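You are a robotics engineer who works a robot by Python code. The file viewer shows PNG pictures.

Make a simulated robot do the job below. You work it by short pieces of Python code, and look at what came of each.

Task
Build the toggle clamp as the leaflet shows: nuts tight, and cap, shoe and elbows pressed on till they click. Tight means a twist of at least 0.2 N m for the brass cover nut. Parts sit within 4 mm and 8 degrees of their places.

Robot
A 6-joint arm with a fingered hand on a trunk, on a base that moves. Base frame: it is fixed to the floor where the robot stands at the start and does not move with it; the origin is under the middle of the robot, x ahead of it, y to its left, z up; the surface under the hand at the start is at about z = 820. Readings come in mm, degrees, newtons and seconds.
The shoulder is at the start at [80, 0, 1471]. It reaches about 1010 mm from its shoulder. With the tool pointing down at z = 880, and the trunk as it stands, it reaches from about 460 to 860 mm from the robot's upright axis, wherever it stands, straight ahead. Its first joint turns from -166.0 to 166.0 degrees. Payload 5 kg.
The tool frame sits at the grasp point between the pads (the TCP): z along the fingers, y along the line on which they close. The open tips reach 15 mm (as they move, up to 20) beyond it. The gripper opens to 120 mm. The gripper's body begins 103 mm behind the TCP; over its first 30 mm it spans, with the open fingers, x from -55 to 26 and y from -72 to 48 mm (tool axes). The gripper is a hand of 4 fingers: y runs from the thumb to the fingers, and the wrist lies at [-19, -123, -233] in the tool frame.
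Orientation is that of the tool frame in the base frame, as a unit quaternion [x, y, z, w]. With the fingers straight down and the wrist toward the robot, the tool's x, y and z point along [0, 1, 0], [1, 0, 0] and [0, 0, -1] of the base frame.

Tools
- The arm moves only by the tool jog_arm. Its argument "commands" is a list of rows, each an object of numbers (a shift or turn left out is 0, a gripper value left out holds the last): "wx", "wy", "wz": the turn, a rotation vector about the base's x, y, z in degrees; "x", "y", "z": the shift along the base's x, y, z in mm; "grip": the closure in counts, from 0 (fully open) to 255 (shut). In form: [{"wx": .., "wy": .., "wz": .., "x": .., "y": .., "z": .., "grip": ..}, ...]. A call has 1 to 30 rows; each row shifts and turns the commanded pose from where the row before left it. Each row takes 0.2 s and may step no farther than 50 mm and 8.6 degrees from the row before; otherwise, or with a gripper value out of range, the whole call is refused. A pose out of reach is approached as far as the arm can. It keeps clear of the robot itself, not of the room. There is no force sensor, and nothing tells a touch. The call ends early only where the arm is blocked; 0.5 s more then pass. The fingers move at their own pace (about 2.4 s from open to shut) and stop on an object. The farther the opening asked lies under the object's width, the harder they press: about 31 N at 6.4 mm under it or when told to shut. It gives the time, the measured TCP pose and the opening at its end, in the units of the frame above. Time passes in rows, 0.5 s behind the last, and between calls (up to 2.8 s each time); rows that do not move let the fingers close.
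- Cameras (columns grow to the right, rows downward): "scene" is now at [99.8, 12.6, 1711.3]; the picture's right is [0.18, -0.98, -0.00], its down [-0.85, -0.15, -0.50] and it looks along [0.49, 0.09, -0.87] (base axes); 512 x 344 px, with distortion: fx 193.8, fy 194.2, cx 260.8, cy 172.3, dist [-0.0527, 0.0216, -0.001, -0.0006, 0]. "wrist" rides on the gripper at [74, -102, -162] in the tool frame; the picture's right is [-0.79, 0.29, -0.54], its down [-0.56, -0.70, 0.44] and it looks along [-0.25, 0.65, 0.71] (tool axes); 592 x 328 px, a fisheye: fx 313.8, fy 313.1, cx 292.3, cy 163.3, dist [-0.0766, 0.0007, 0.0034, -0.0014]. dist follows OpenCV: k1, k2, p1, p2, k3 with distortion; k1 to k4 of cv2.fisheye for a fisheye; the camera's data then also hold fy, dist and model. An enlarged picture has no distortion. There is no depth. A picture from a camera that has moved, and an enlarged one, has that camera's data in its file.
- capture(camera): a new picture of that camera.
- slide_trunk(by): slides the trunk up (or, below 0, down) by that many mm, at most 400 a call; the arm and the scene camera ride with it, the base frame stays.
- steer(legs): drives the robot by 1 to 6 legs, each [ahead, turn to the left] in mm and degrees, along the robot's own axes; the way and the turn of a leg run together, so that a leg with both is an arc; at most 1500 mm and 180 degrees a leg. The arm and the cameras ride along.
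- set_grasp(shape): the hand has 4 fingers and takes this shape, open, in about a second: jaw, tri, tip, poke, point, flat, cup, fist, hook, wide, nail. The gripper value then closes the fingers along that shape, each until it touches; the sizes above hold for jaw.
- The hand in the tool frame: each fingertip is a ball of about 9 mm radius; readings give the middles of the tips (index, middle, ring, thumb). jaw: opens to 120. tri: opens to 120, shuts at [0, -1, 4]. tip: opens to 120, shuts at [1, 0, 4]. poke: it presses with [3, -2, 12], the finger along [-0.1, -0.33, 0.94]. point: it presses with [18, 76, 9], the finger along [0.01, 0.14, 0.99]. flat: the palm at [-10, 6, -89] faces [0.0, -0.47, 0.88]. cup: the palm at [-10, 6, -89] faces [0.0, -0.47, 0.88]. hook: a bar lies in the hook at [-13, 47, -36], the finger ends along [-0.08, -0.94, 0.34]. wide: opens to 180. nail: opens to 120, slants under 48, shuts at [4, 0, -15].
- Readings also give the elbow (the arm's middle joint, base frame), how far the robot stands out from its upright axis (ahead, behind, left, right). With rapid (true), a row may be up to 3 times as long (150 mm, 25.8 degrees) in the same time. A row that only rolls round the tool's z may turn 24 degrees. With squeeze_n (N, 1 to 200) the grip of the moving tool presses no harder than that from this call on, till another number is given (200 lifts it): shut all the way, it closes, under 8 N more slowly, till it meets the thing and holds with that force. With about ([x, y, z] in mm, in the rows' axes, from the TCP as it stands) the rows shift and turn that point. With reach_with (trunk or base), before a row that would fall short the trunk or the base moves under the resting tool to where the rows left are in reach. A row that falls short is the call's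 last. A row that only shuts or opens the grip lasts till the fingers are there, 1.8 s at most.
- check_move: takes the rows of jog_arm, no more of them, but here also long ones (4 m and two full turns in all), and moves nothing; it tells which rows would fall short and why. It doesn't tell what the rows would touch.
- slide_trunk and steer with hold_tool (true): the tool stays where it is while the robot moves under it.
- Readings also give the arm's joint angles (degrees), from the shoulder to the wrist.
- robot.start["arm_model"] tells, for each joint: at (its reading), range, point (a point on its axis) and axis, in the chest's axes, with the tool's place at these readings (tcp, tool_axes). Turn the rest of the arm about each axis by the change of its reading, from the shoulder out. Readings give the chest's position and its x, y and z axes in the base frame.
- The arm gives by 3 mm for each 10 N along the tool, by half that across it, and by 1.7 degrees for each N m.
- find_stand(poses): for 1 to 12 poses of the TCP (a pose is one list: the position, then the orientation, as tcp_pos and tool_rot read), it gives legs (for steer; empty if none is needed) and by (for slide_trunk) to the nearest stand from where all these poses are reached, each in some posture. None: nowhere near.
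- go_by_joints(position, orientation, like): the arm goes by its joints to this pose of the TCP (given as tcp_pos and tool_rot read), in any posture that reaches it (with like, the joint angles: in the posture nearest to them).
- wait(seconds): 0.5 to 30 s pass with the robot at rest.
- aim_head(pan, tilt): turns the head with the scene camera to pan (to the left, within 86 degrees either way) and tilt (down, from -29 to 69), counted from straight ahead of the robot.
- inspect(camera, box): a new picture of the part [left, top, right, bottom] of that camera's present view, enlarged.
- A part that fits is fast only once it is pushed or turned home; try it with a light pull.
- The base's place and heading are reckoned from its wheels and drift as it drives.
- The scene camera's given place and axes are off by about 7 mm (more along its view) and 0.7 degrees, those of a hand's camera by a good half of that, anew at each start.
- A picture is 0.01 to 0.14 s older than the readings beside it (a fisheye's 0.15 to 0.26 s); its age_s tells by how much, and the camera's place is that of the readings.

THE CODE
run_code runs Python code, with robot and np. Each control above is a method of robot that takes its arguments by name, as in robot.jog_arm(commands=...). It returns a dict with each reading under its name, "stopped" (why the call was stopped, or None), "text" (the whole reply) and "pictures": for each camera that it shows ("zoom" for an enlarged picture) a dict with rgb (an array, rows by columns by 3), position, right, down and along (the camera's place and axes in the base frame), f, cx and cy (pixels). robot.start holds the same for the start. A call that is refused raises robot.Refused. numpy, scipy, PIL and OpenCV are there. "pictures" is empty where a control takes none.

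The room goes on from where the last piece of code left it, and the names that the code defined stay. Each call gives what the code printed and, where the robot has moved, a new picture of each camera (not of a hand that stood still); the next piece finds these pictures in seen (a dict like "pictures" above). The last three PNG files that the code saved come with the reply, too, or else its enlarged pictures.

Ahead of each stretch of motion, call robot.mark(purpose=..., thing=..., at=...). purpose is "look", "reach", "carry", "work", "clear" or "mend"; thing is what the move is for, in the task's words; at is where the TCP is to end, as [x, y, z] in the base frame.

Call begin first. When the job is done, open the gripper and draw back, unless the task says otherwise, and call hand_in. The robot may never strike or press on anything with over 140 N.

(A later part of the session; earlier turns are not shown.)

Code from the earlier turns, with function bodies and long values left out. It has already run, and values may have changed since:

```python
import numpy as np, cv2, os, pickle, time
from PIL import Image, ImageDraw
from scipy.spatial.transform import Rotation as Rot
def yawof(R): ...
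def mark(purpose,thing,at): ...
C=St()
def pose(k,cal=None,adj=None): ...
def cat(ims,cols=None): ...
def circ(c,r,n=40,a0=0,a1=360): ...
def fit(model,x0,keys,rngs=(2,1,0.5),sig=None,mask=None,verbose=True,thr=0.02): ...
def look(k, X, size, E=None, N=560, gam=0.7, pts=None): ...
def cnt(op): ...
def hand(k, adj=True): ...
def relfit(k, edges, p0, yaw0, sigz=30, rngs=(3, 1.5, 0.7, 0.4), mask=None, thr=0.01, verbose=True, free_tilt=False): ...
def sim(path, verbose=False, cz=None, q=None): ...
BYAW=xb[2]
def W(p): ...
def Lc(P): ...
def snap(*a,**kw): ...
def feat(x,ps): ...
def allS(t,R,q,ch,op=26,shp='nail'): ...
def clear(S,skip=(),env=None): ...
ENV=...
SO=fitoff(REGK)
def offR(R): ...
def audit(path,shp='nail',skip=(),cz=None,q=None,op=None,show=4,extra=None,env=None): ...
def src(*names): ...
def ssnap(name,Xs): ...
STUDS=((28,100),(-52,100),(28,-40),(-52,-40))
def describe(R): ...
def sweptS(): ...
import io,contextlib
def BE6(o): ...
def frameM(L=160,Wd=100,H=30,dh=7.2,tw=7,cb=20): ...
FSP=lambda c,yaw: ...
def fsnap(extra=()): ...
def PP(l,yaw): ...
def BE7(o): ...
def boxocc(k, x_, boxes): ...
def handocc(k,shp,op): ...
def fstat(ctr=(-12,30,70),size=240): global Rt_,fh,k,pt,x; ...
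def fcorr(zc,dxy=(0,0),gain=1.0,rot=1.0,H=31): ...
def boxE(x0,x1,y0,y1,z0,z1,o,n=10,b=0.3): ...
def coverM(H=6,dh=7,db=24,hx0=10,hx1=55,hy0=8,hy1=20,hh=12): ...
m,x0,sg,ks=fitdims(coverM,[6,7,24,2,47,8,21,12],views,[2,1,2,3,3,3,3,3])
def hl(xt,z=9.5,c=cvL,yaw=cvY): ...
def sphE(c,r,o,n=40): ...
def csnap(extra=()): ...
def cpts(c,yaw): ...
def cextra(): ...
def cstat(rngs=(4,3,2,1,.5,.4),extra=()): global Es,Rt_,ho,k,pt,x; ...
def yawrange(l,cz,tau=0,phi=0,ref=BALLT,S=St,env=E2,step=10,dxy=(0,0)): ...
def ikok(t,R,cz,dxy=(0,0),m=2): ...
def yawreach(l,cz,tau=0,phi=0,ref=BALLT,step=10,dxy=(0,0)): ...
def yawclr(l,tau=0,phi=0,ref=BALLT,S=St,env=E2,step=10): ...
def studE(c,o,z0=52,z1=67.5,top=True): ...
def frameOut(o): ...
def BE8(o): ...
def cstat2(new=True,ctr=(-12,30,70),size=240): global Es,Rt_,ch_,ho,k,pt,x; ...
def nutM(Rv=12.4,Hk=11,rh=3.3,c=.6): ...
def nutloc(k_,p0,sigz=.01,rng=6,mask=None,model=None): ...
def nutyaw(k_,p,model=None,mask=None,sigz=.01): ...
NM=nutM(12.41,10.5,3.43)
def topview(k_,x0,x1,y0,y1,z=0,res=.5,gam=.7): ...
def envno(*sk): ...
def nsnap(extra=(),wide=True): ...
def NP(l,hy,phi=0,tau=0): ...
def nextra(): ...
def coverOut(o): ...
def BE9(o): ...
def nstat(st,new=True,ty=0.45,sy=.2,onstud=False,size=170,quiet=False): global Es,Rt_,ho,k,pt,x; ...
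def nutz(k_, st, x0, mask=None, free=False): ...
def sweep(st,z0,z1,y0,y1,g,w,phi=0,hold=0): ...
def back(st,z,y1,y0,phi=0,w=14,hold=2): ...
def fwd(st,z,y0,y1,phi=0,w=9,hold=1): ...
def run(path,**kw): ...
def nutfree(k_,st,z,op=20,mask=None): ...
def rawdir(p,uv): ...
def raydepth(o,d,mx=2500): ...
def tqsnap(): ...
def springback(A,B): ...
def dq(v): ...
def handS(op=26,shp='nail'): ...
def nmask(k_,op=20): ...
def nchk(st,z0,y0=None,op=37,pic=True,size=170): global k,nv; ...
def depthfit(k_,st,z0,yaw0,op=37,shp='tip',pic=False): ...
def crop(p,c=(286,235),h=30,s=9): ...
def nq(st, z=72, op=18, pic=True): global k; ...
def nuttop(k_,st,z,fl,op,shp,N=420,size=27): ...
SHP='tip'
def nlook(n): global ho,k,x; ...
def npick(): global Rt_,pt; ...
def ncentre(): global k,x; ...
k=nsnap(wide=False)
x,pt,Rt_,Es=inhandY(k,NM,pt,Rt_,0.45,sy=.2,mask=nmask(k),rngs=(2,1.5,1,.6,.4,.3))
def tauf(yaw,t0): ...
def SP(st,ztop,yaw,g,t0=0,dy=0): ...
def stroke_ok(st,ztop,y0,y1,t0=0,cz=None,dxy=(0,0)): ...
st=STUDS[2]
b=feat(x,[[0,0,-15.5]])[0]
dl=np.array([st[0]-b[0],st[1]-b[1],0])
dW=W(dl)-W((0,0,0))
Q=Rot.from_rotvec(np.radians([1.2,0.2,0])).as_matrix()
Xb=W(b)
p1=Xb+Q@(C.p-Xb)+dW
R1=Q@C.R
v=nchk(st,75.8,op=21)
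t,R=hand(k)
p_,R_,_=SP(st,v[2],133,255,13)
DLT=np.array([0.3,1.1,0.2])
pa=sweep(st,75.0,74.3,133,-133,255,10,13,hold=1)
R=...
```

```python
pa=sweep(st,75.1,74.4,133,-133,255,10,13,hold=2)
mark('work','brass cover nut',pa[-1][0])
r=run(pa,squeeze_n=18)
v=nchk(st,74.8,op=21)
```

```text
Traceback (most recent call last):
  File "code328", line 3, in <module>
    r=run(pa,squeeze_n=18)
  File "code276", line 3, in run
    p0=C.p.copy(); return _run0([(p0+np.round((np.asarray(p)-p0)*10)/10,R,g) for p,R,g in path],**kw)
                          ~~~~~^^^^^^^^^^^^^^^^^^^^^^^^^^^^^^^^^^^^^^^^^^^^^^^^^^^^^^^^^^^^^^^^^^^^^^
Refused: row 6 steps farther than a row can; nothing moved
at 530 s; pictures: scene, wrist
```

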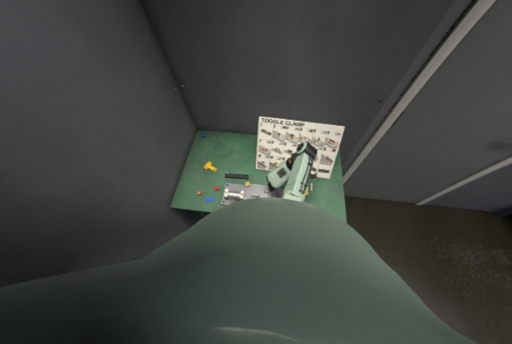

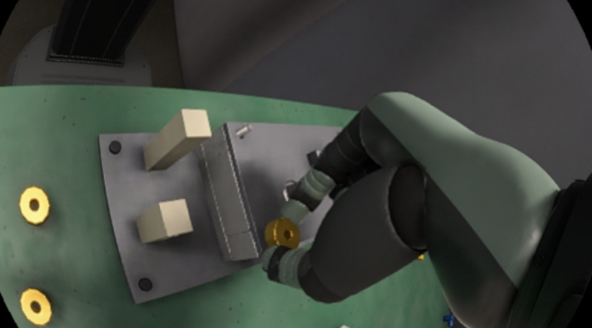

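```python
def tauf(yaw,t0): return -t0*np.sin(np.radians(np.clip(yaw,-90,90)))
pa=sweep(st,75.1,74.4,133,-133,255,10,13,hold=2)
q_=audit(pa,'tip',op=21,skip=('sFR',),show=3)
Rs=[C.R]+[a[1] for a in pa]
an=[(np.degrees(np.linalg.norm(w_)),np.degrees(np.arccos(abs(w_@a[:,2])/max(np.linalg.norm(w_),1e-9)))) for a,b in zip(Rs[:-1],Rs[1:]) for w_ in [Rot.from_matrix(b@a.T).as_rotvec()]]
print(np.round(an,1).T)
r=run(pa,squeeze_n=18)
v=nchk(st,74.8,op=21)
```

```text
margins [142.5  56.8  44.3 125.1   2.4  23.6] err 0.02 max step [ 3.1  3.7  5.1  6.7  6.5 14.7]
rows 30 [(1.8, 'thumb', 'frame', 24), (6.0, 'thumb', 'crank', 20), (28.8, 'ring', 'postN', 22)]
[[ 5.1  9.9  9.9  9.9  9.9  9.9  9.9  9.9  9.9 10.  10.  10.1 10.1 10.1 10.1 10.1 10.1 10.  10.   9.9  9.9  9.9  9.9  9.9  9.9  9.9  9.9  4.9  0.
   0. ]
 [25.7 13.  13.  13.  13.  13.  12.9 12.9 12.9 12.9 12.8 12.8 12.8 12.7 12.7 12.8 12.8 12.8 12.9 12.9 12.9 12.9 13.  13.  13.  13.  13.  13.  90.
  90. ]]
t 536.1 tcp [520.0, 21.5, 894.7] yaw -129.9 dev [-2.6 -1.   1. ] [-0.29 -0.33  0.29] open 19.3 elb [224.7, 51.2, 1171.7] q [ -19   17   71  -30 -113  148] stop None
view w174
top 75.28 flats 20.2 hand -132.8 rel 3.0 in tool [ 3.6 -0.4  4. ] dev [-0.2  0.5  0.6] [-0.21 -0.3   0.18] sc 0.045 [[3.3, 17.0, 4.1], [-0.8, -18.3, 3.3]]
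at 536 s; pictures: scene, wrist, a.png
```

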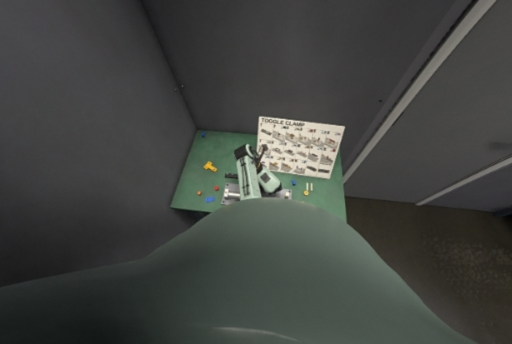

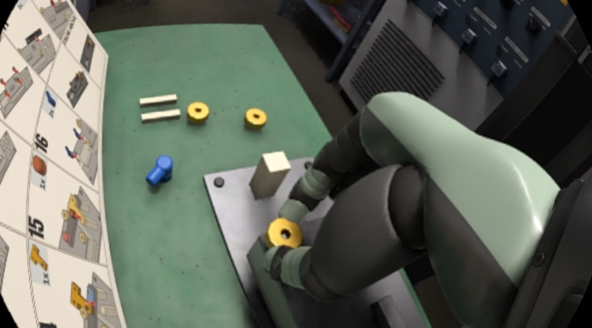

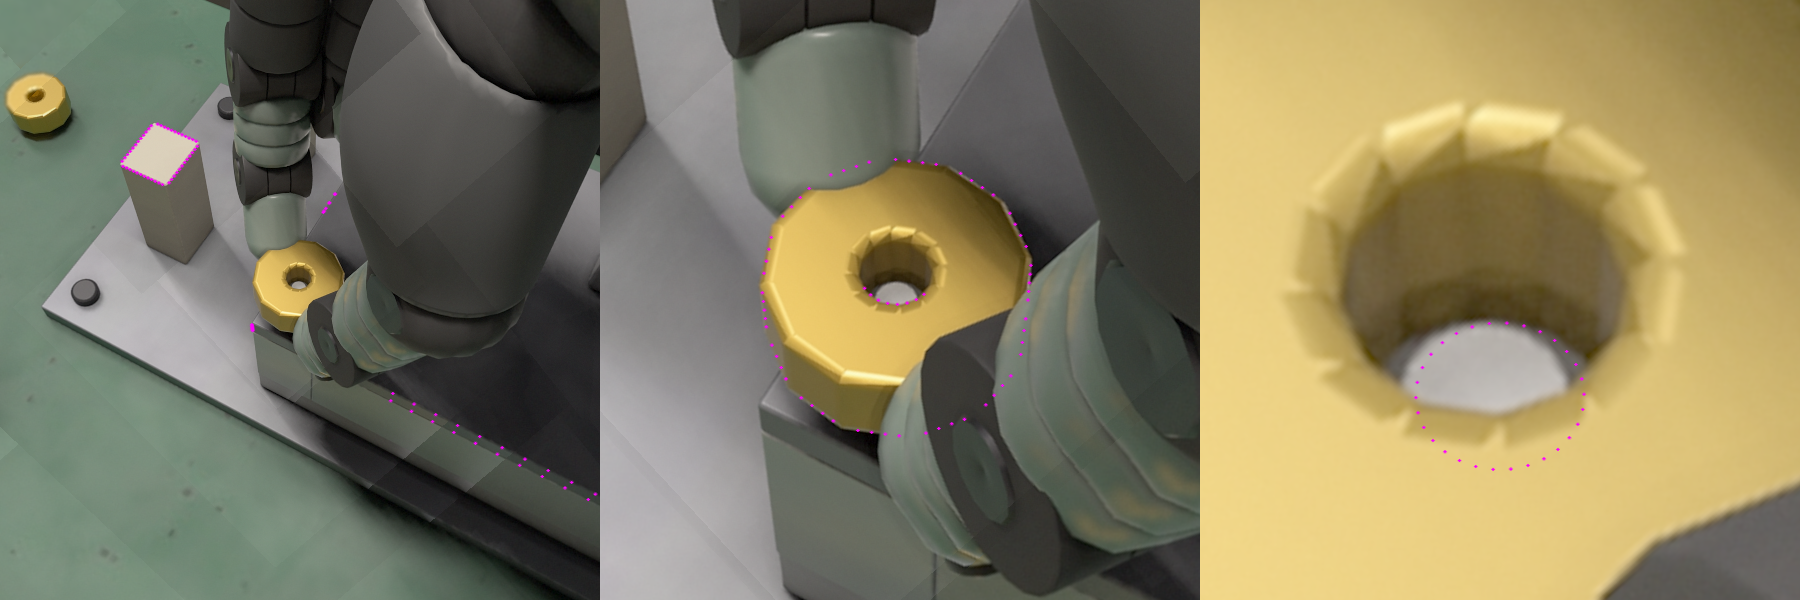

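```python
d,f_,im=depthfit(k,st,v[2],v[3]-BYAW,21,'tip'); print('depth',d,f_)
GO=cnt(33)
def dyf(st,yaw):
    # shift toward the index where the thumb passes the crank
    return 1.2*np.exp(-((yaw+57)/22)**2)-0.8*np.exp(-((yaw-123)/22)**2) if st==STUDS[2] else 0
def back(st,z,y1,y0,t0=0,w=14,hold=2):
    n=max(2,int(np.ceil(abs(y1-y0)/w))); wt=np.r_[0.5,np.ones(n-1),0.5] if n>3 else np.ones(n); u=np.cumsum(wt)/wt.sum()
    pa=[SP(st,z+0.5*np.sin(np.pi*a),y1+(y0-y1)*a,GO,t0,dyf(st,y1+(y0-y1)*a)*min(1,(1-a)*8)) for a in u]
    return [(C.p,C.R,GO)]+pa+[pa[-1]]*hold
pa=back(st,75.1,-133,133,13,14,1)
audit(pa,'tip',op=32,skip=('sFR',),show=3)
r=run(pa)
v=nchk(st,75,op=32)
```

```text
depth 6.074213188818436 18.479024583815004
margins [142.5  56.8  44.2 125.3   2.4  23.6] err 0.00 max step [ 4.2  5.2  7.1  9.5  9.3 20.9]
rows 22 [(2.3, 'thumb', 'crank', 5), (2.6, 'thumb', 'frame', 2), (26.2, 'thumb', 'postF', 15)]
t 541.8 tcp [522.9, 21.4, 894.5] yaw 136.1 dev [-2.7  0.8 -0.8] [-0.13  0.21  0.3 ] open 32.9 elb [258.0, -33.0, 1183.9] q [  10   20   66   31 -111 -145] stop None
view w175
top 76.44 flats 26.3 hand 133.3 rel 13.0 in tool [ 3.5 -0.6  2.1] dev [ 1.7  4.  -0.1] [-0.    0.14  0.3 ] sc 0.017 [[1.0, 24.9, 4.6], [0.9, -26.4, 4.0]]
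at 542 s; pictures: scene, wrist, a.png
```

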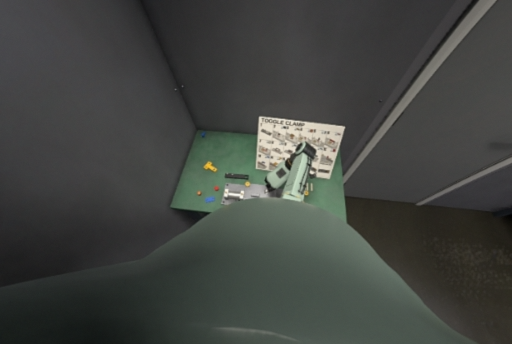

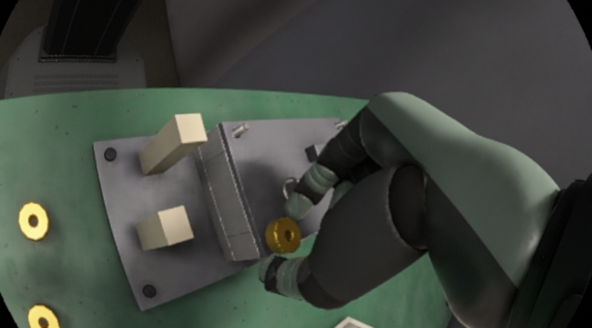

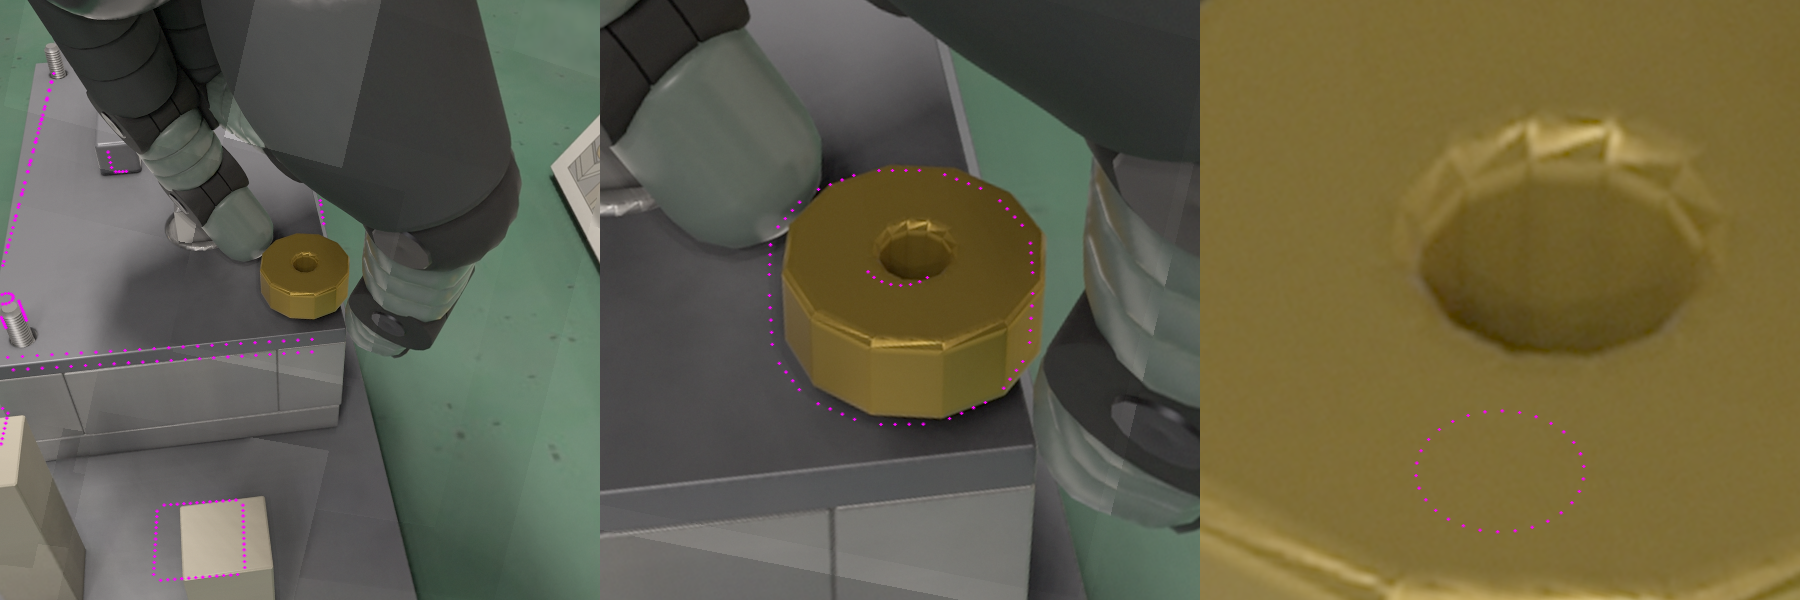

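```python
def ndep(st,z,op=19.5):
    global k
    k=snap([(W((*st,z-5)),45),(W((*st,z-2)),22)],wide=False); nm=nmask(k,op)
    with contextlib.redirect_stdout(io.StringIO()):
        x_,xt,E=nutloc(k,W((*st,z)),rng=3,mask=nm); x_,xt,E=nutyaw(k,x_[:3],mask=nm)
    hy=yawof(hand(k)[1])-BYAW
    d,f_,im=depthfit(k,st,z,x_[3]-BYAW,op,SHP)
    print('flats %.1f hand %.1f depth %.2f tool'%((x_[3]-BYAW-15)%30,hy,d),np.round(xt,1),'open',C.r['opening'],[f_ for f_ in C.r['fingertips'] if f_[2]>-10])
    IMS.append(cat([look(k,x_[:3]-[0,0,5],56,E,N=300,gam=.55),im])); return d
IMS=[]
def saveims(fn='a.png'):
    a=[np.array(i) for i in IMS[-6:]]; w=max(i.shape[1] for i in a)
    if len(a)%2: a.append(a[-1]*0)
    Image.fromarray(np.vstack([np.hstack(a[i:i+2]) for i in range(0,len(a),2)])).save(fn)
z=75.1
r=run(fwd(st,z,133,-133,13,10,2),squeeze_n=18,quiet=True); d=ndep(st,z-.74); z=69.2+d
r=run(back(st,z,-133,133,13,14,1),quiet=True)
r=run(fwd(st,z,133,-133,13,10,2),quiet=False); d=ndep(st,z-.74); z=69.2+d
saveims()
```

```text
view w176
flats 16.6 hand -132.4 depth 4.97 tool [4.2 0.1 4.8] open 20.8 [[0.8, 18.2, 4.2], [-0.7, -18.4, 2.9]]
t 561.4 tcp [519.5, 22.4, 892.4] yaw -130.0 dev [-3.1 -0.1 -0.4] [-0.03 -0.32  0.16] open 20.2 elb [224.2, 49.4, 1169.9] q [ -19   17   70  -30 -112  148] stop None
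t 561.6 tcp [519.6, 22.4, 892.4] yaw -129.9 dev [-3.  -0.1 -0.4] [-0.03 -0.3   0.31] open 20.2 elb [224.2, 49.4, 1169.9] q [ -19   17   70  -30 -112  148] stop None
view w177
flats 12.9 hand -132.7 depth 3.28 tool [ 4.3 -0.5  3.6] open 20.2 [[3.3, 15.8, 4.4], [1.6, -17.1, 1.7]]
at 562 s; pictures: scene, wrist, a.png
```

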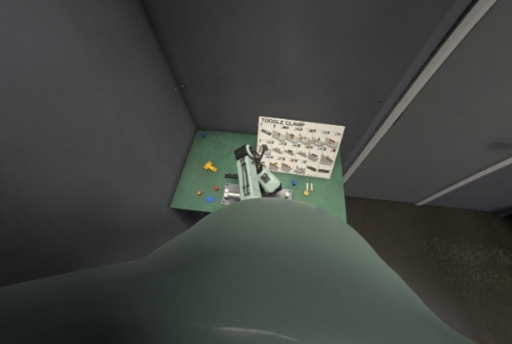

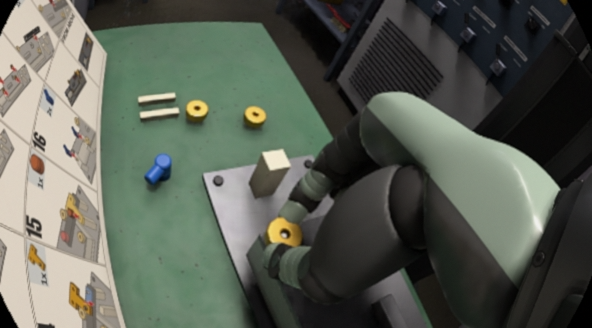

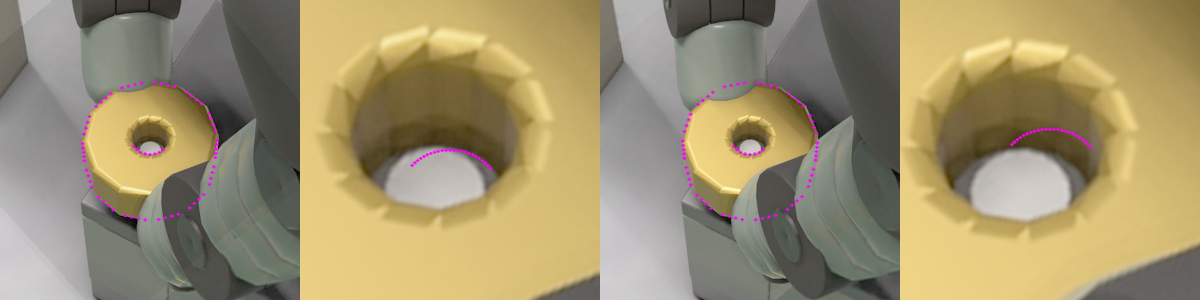

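```python
def depth2(k_,x_,d0,op,shp='tip'):
    o=pose(k_)[0]; a=np.degrees(np.arctan2(o[1]-x_[1],o[0]-x_[0]))
    ho_=handocc(k_,shp,op); t,R=hand(k_)
    cs=[t+R@np.array(c_) for c_ in ([(1,op/2+9,9.7)] if shp=='tip' else [(11.5,op/2+9,10),(-10.5,op/2+9,10)])]
    nm=lambda kk,P: ho_(kk,P)&np.all([np.linalg.norm(P-c_,axis=1)>12 for c_ in cs],axis=0)
    x_,xt,E=relfit(k_,NM,x_[:3],x_[3],sigz=.001,rngs=(1,.5,.3,.2,.2),mask=nm,verbose=False)
    def m(v,kk): return [circ(x_[:3]-[0,0,v[0]],2.0,24,a+125,a+235)]
    v=fit(m,[d0],[k_],rngs=(.4,.3,.2,.15),sig=[3],thr=.004,verbose=False)
    return v[0],x_,E,look(k_,x_[:3]-[0,0,1.5],12,m(v,k_),N=300,gam=.5)
def ndep(st,z,op=19.5,new=True):
    global k,x
    if new: k=snap([(W((*st,z-5)),45),(W((*st,z-2)),22)],wide=False)
    nm=nmask(k,op)
    with contextlib.redirect_stdout(io.StringIO()):
        x_,xt,E=nutloc(k,W((*st,z)),rng=3,mask=nm); x_,xt,E=nutyaw(k,x_[:3],mask=nm)
    hy=yawof(hand(k)[1])-BYAW
    d,x,E,im=depth2(k,x_,z-69.2,op,SHP)
    print('flats %.1f hand %.1f depth %.2f tool'%((x[3]-BYAW-15)%30,hy,d),np.round(xt,1),Lc(x[:3]),'open',C.r['opening'],[f_ for f_ in C.r['fingertips'] if f_[2]>-10])
    IMS.append(cat([look(k,x[:3]-[0,0,5],56,E,N=300,gam=.55),im])); return d
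IMS=[]
k='w176'; ndep(st,74.5,new=False); k='w177'; ndep(st,73.8,new=False); d=ndep(st,73.8)
saveims()
```

```text
flats 22.7 hand -132.4 depth 5.25 tool [ 4.1 -0.   4.6] [ 28.37 -41.18  74.5 ] open 20.2 [[3.3, 15.8, 4.4], [1.6, -17.1, 1.7]]
flats 18.0 hand -132.7 depth 4.51 tool [ 4.3 -0.8  3.2] [ 28.56 -42.21  73.8 ] open 20.2 [[3.3, 15.8, 4.4], [1.6, -17.1, 1.7]]
view w178
flats 17.3 hand -132.7 depth 4.52 tool [ 4.3 -0.8  3.2] [ 28.56 -42.25  73.8 ] open 20.2 [[3.3, 15.8, 4.4], [1.6, -17.1, 1.7]]
at 562 s; pictures: a.png
```

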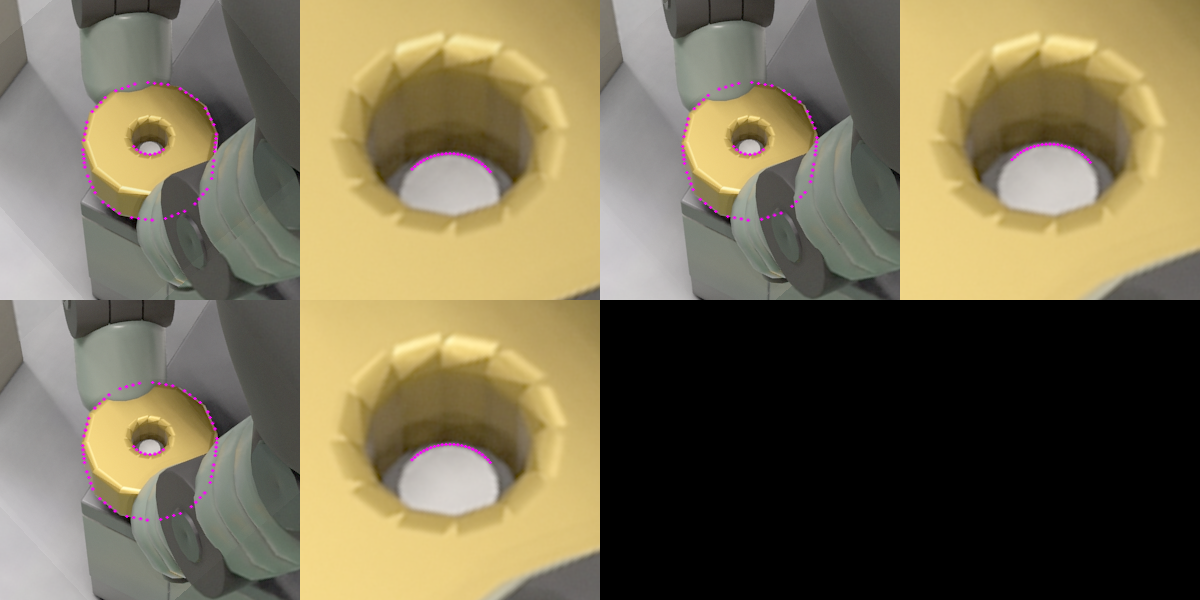

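```python
IMS=[]; z=69.2+d
for i in range(2):
    r=run(back(st,z,-133,133,13,14,1),quiet=True)
    r=run(fwd(st,z,133,-133,13,10,1),quiet=(i==0)); d=ndep(st,z-.74); z=69.2+d
saveims()
```

```text
view w179
flats 16.9 hand -132.6 depth 3.79 tool [ 4.5 -0.4  3.6] [ 28.99 -42.86  72.98] open 15.7 [[2.0, 14.0, 4.2], [-1.4, -15.4, 3.2]]
t 587.1 tcp [520.3, 21.4, 893.6] yaw -130.2 dev [-2.3 -1.1  2. ] [-0.55 -0.13 -0.  ] open 13.9 elb [227.0, 50.9, 1171.4] q [ -20   17   70  -30 -112  149] stop None
view w180
flats 25.4 hand -132.9 depth 2.98 tool [ 3.4 -0.5  5.3] [ 28.88 -42.36  72.25] open 13.9 [[4.8, 13.6, 4.9], [-3.0, -15.0, 2.3]]
at 587 s; pictures: scene, wrist, a.png
```

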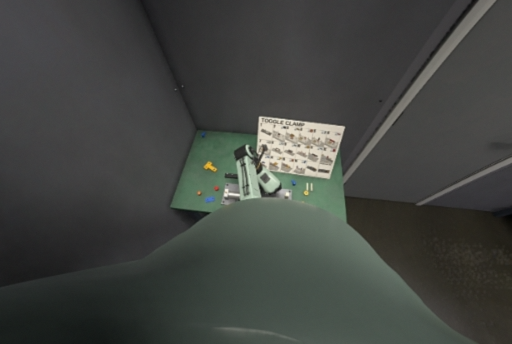

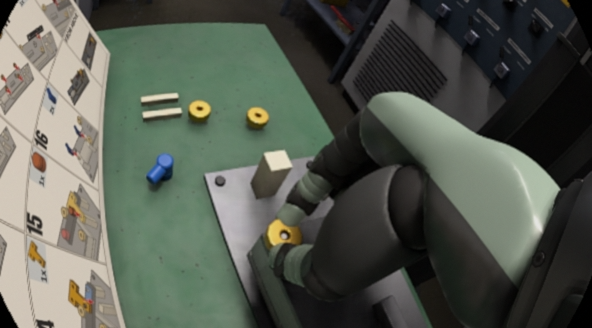

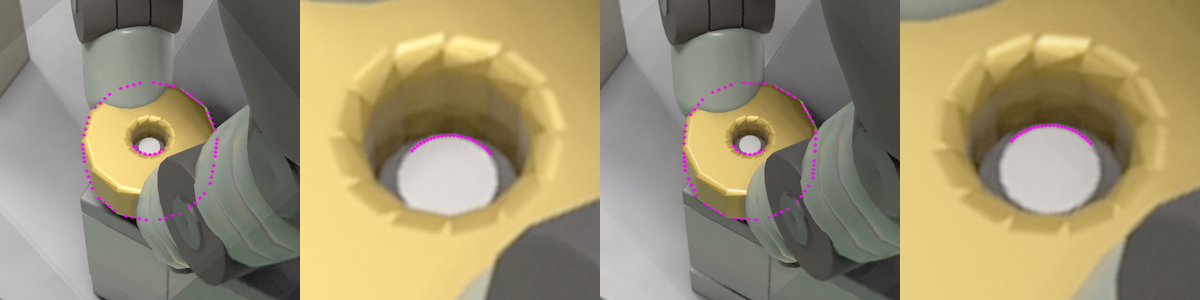

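```python
print(SO, C.r['fingertips'], C.r['tcp_pos']-C.p)
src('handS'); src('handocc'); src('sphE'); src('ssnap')
v=nchk(st,72.2,op=14,pic=False)
t,R=hand(k)
E=[]
for f_ in (C.r['fingertips'][0],C.r['fingertips'][3]):
    c_=t+R@(np.array(f_)+[0,0,5.2]); print(Lc(c_))
im1=look(k,W((*st,68)),75,[],N=900,gam=.7)
Image.fromarray(im1).save('a.png')
ks=ssnap([(W((*st,70)),120)]) if True else None
Image.fromarray(look(ks,W((*st,70)),120,[],N=900)).save('b.png')
```

```text
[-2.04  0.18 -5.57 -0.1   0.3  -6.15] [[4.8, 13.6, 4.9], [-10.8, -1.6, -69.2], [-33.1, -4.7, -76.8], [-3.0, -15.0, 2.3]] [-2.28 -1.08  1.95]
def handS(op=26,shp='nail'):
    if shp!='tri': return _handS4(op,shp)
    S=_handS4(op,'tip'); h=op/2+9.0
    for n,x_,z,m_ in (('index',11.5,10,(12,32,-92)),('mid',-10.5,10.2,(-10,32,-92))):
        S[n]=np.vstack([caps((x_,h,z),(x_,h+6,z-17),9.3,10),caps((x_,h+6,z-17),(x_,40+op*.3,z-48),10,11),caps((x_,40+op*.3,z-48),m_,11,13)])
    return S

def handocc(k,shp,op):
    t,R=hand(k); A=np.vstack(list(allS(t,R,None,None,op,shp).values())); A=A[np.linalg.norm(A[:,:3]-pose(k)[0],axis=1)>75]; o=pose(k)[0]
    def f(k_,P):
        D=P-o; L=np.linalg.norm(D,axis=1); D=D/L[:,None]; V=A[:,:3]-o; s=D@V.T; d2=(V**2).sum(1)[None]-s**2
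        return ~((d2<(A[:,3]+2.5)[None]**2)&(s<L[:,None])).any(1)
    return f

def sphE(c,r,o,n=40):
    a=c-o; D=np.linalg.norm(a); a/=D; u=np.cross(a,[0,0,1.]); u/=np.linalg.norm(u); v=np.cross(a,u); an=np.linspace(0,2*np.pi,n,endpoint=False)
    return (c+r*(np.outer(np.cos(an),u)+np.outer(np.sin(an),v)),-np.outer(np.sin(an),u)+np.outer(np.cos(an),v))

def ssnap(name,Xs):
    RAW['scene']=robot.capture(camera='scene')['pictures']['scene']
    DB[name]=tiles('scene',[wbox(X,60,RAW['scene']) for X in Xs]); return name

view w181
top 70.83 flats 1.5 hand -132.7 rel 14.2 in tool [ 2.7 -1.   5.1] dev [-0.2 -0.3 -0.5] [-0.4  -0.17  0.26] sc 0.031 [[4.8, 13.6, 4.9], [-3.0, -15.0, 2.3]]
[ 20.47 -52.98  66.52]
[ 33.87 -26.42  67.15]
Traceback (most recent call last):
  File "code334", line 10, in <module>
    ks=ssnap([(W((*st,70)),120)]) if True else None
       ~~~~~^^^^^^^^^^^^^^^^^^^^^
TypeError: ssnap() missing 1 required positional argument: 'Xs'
at 587 s; pictures: a.png
```

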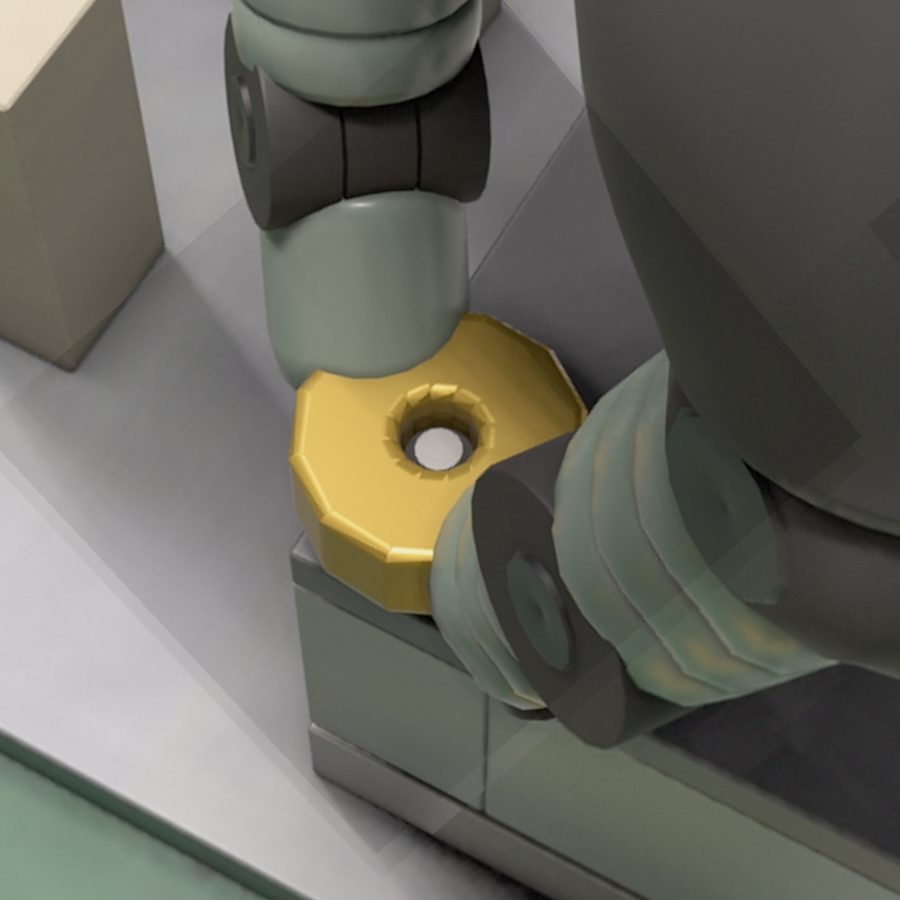

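```python
def tauf(yaw,t0):
    if isinstance(t0,tuple): t0=t0[0] if yaw>0 else t0[1]
    return -t0*np.sin(np.radians(np.clip(yaw,-90,90)))
z=72.2
pa=back(st,z,-133,118,(0,13),14,1)
audit(pa,'tip',op=32,skip=('sFR',),show=3)
r=run(pa)
GF=cnt(15)
r=run([(C.p,C.R,GF)],squeeze_n=200); print(C.r['fingertips'][0],C.r['fingertips'][3])
pa=sweep(st,z,z-.35,118,-5,GF,10,0,hold=3)
r=run(pa)
v=nchk(st,71.85,op=18)
d=ndep(st,71.85,18,new=False)
```

```text
margins [142.5  56.7  44.5 125.2   2.6  23.4] err 0.00 max step [ 4.8  5.2  7.1 12.7  9.3 21.8]
rows 21 [(-0.3, 'thumb', 'frame', 2), (1.4, 'thumb', 'crank', 5), (24.9, 'thumb', 'postF', 15)]
t 593.0 tcp [524.5, 19.0, 891.9] yaw 121.3 dev [-1.8 -1.7 -0.2] [-0.11 -0.03  0.51] open 32.4 elb [272.6, -26.8, 1189.6] q [   8   23   63   29 -109 -126] stop None
t 594.2 tcp [522.5, 20.9, 893.0] yaw 121.2 dev [-3.8  0.2  0.9] [-0.14  0.08  0.4 ] open 17.3 elb [273.4, -25.9, 1192.2] q [   8   23   63   29 -109 -125] stop None
[2.3, 16.5, 5.4] [0.3, -17.9, 3.1]
t 598.3 tcp [521.8, 17.5, 892.9] yaw -1.6 dev [-1.7 -0.8  1.2] [ 0.57 -0.09  0.57] open 9.5 elb [58.6, -1.1, 1142.9] q [  0  -9 102  -1 -56   2] stop None
view w182
top 73.46 flats 4.4 hand -4.6 rel 9.0 in tool [ 4.3 -0.4  3.3] dev [ 1.1 -1.1  0.8] [ 0.55 -0.36  0.37] sc 0.052 [[1.6, 15.5, 6.4], [0.4, -17.5, 3.8]]
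flats 4.6 hand -4.6 depth 2.75 tool [3.6 0.7 4.9] [ 29.11 -40.62  71.85] open 9.5 [[1.6, 15.5, 6.4], [0.4, -17.5, 3.8]]
at 599 s; pictures: scene, wrist, a.png
```

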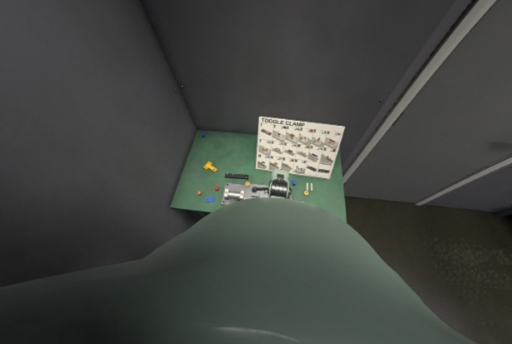

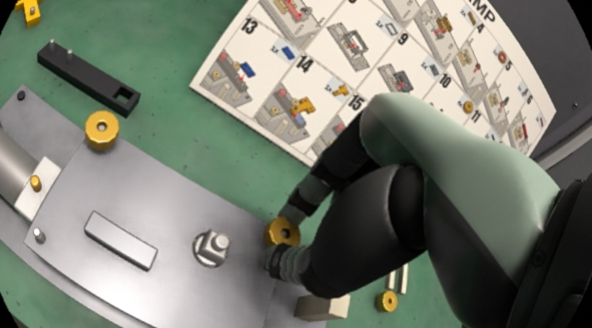

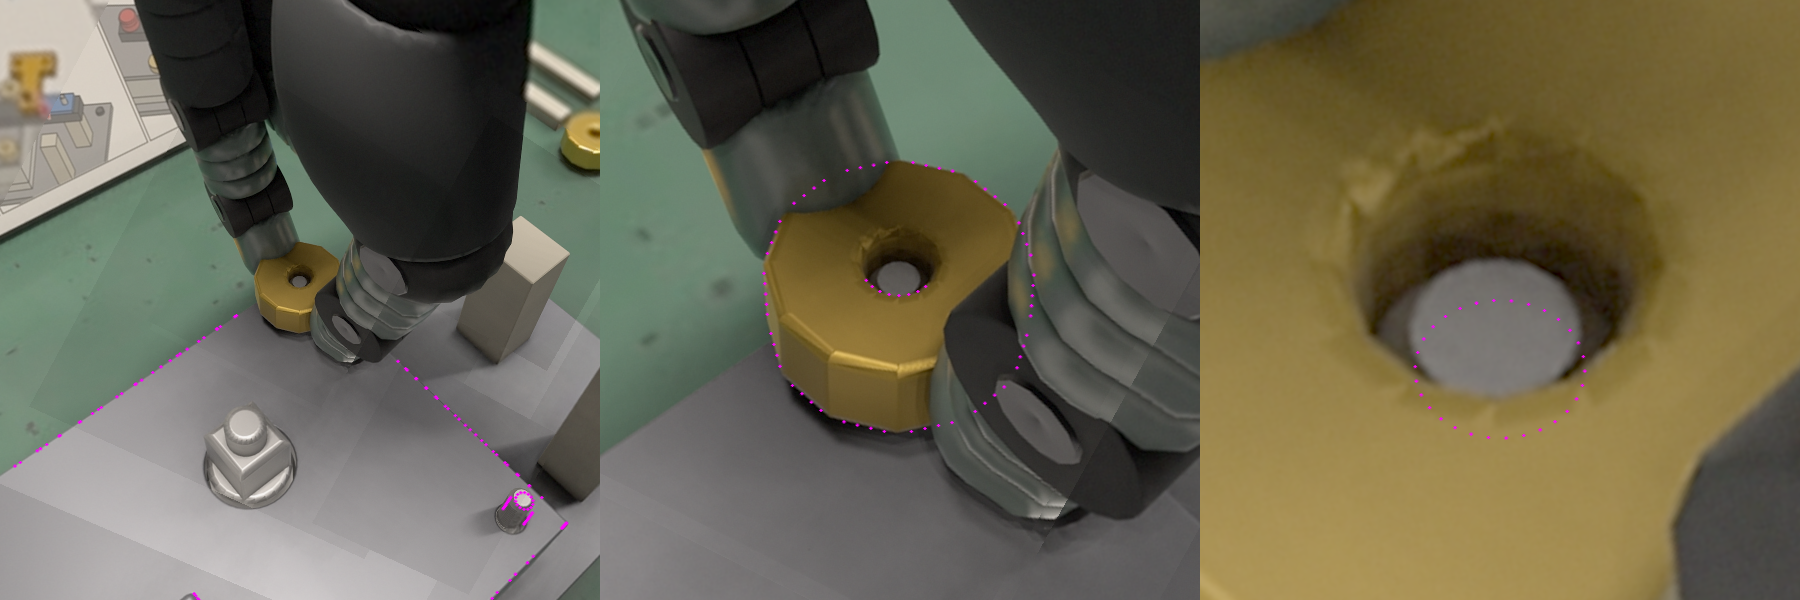

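```python
print(describe(C.R), C.g)
IMS=[]; LOG=[]
def tstep(st,z,y1,g,w=13,t0=0,hold=1,op=18):
    y0=yawof(C.R)-BYAW; n=max(1,int(np.ceil(abs(y1-y0)/w-1e-6)))
    pa=[SP(st,z,y0+(y1-y0)*(i+1)/n,g,t0) for i in range(n)]; pa+=[pa[-1]]*hold
    r=run(pa); print([f_ for f_ in C.r['fingertips'] if f_[2]>-10])
    return ndep(st,z,op)
d=tstep(st,71.8,-18,GF)
d=tstep(st,71.8,-31,GF)
d=tstep(st,71.8,-44,GF)
saveims()
```

```text
yaw -5.0 tau 0.0 phi 0.0 225.0
t 599.5 tcp [521.3, 17.5, 893.3] yaw -14.5 dev [-1.8 -1.   1.6] [ 0.1  -0.5   0.65] open 7.4 elb [58.3, -3.0, 1144.5] q [ -5  -9 102 -14 -59  24] stop None
[[1.3, 16.1, 6.3], [0.4, -17.5, 3.8]]
view w183
flats 21.2 hand -17.4 depth 2.75 tool [3.6 0.8 5. ] [ 28.44 -40.73  71.8 ] open 7.4 [[1.3, 16.1, 6.3], [0.4, -17.5, 3.8]]
t 601.5 tcp [520.5, 17.8, 893.5] yaw -27.5 dev [-2.2 -1.   1.8] [ 0.33 -0.33  0.7 ] open 6.4 elb [64.3, -0.8, 1141.3] q [-10  -8 101 -23 -64  42] stop None
[[2.1, 16.0, 6.7], [-1.1, -15.7, 3.7]]
view w184
flats 12.3 hand -30.2 depth 2.72 tool [3.5 0.5 5.3] [ 28.38 -40.68  71.8 ] open 6.4 [[2.1, 16.0, 6.7], [-1.1, -15.7, 3.7]]
t 602.4 tcp [520.1, 17.8, 893.6] yaw -40.7 dev [-2.3 -1.4  1.9] [ 0.26 -0.01  0.47] open 6.2 elb [83.1, 0.8, 1140.3] q [-14  -5  99 -31 -73  58] stop None
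[[2.1, 16.0, 6.7], [-1.6, -17.6, 4.0]]
view w185
flats 4.5 hand -43.5 depth 2.81 tool [ 3.7 -0.3  5.2] [ 28.01 -41.11  71.8 ] open 6.2 [[2.1, 16.0, 6.7], [-1.6, -17.6, 4.0]]
at 602 s; pictures: scene, wrist, a.png
```

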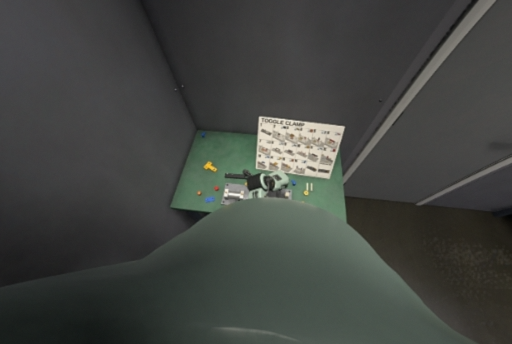

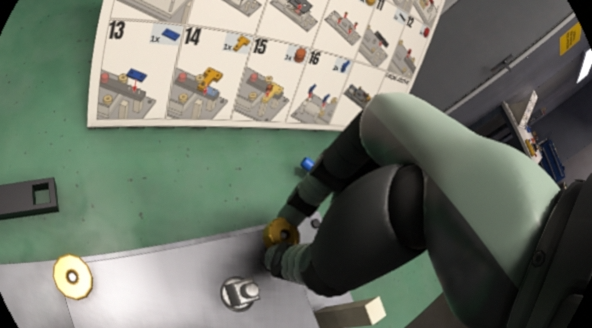

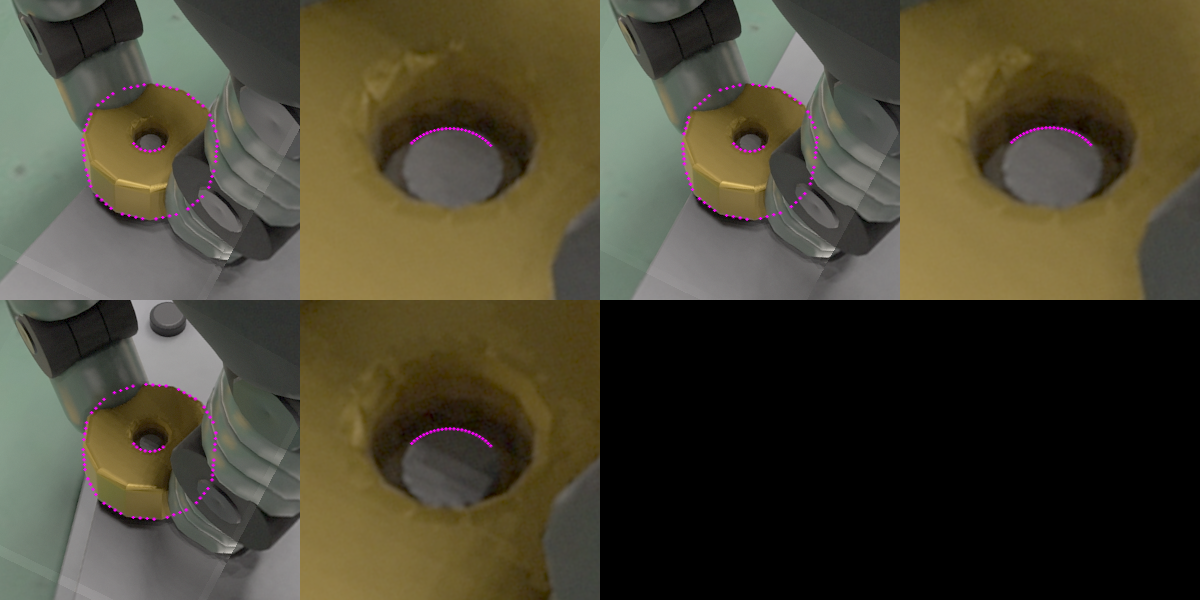

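```python
IMS=[]
d=tstep(st,72.0,-57,GF)
d=tstep(st,72.0,-70,GF)
d=tstep(st,72.0,-83,GF)
saveims()
```

```text
t 603.4 tcp [516.8, 16.9, 892.4] yaw -53.6 dev [-5.4 -2.7  0.5] [ 0.29 -0.15  0.55] open 4.4 elb [103.1, 6.0, 1141.3] q [-17  -2  96 -35 -81  72] stop None
[[1.6, 14.8, 6.6], [-1.0, -14.6, 3.7]]
view w186
flats 10.9 hand -56.4 depth 2.80 tool [6.2 0.5 4.8] [ 27.84 -40.85  72.  ] open 4.4 [[1.6, 14.8, 6.6], [-1.0, -14.6, 3.7]]
t 604.2 tcp [516.3, 18.0, 893.5] yaw -66.6 dev [-5.8 -2.1  1.6] [ 0.25 -0.07  0.62] open 6.2 elb [124.8, 15.8, 1143.0] q [-18   1  92 -37 -90  84] stop None
[[2.2, 15.0, 5.9], [-0.5, -15.6, 3.2]]
view w187
flats 3.1 hand -69.4 depth 2.76 tool [6.1 0.3 5. ] [ 27.41 -41.06  72.  ] open 6.2 [[2.2, 15.0, 5.9], [-0.5, -15.6, 3.2]]
t 605.1 tcp [517.1, 19.3, 893.7] yaw -79.8 dev [-5.1 -1.3  1.8] [ 0.14 -0.33  0.4 ] open 5.8 elb [152.7, 26.4, 1150.3] q [-19   6  87 -37 -97  96] stop None
[[2.2, 15.0, 5.9], [-0.3, -16.9, 4.2]]
view w188
flats 23.8 hand -82.6 depth 2.81 tool [ 5.7 -0.1  4.9] [ 28.07 -40.95  72.  ] open 5.8 [[2.2, 15.0, 5.9], [-0.3, -16.9, 4.2]]
at 605 s; pictures: scene, wrist, a.png
```

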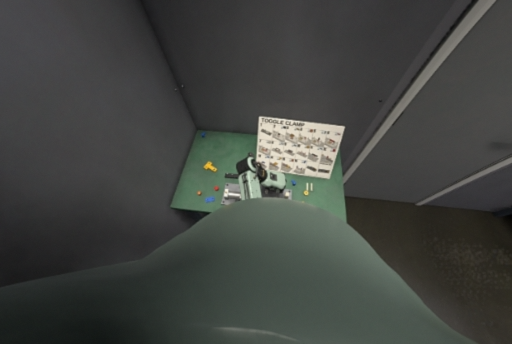

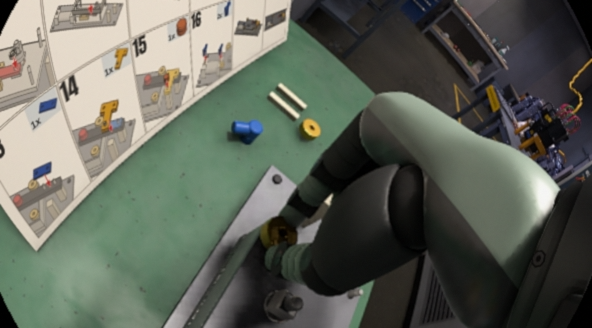

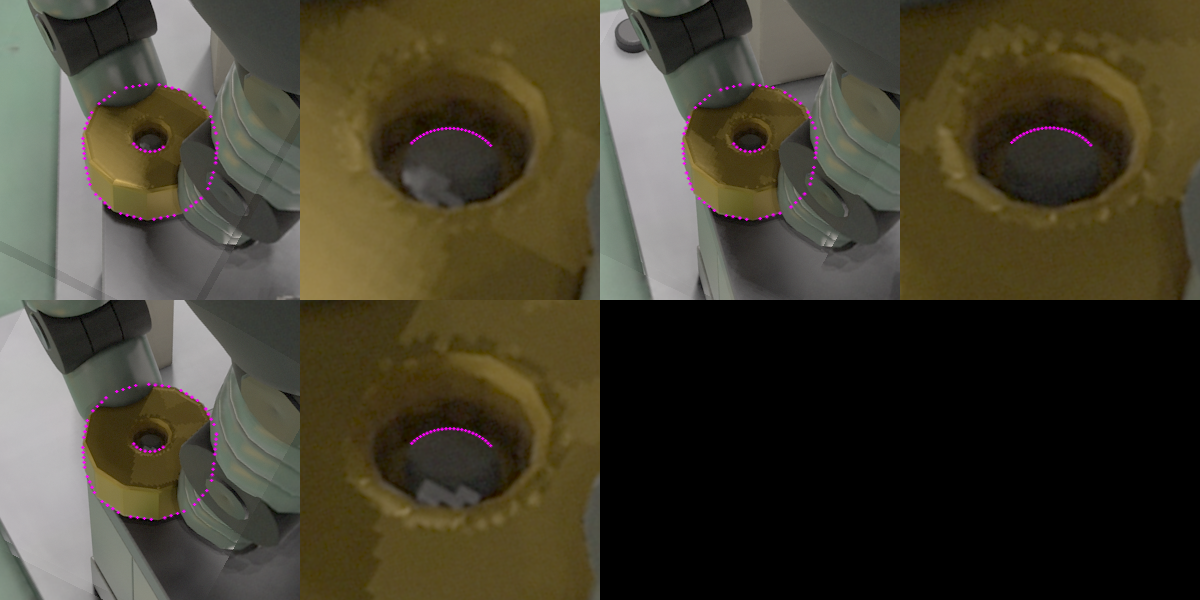

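```python
IMS=[]
r=run([(C.p,C.R,GO)]*2,squeeze_n=28); print([f_ for f_ in C.r['fingertips'] if f_[2]>-10])
d=ndep(st,71.8,32)
Image.fromarray(look(k,W((*st,66)),70,[],N=800,gam=.5)).save('b.png')
saveims()
```

```text
t 606.8 tcp [519.8, 20.0, 893.0] yaw -79.7 dev [-2.4 -0.6  1.1] [ 0.25 -0.21  0.51] open 30.6 elb [152.7, 26.4, 1150.3] q [-19   6  87 -37 -97  96] stop None
[[1.5, 26.4, 4.7], [0.0, -26.6, 4.0]]
view w189
flats 24.6 hand -82.5 depth 2.72 tool [3.8 0.7 5. ] [ 28.4  -41.23  71.8 ] open 30.6 [[1.5, 26.4, 4.7], [0.0, -26.6, 4.0]]
at 607 s; pictures: scene, wrist, b.png, a.png
```

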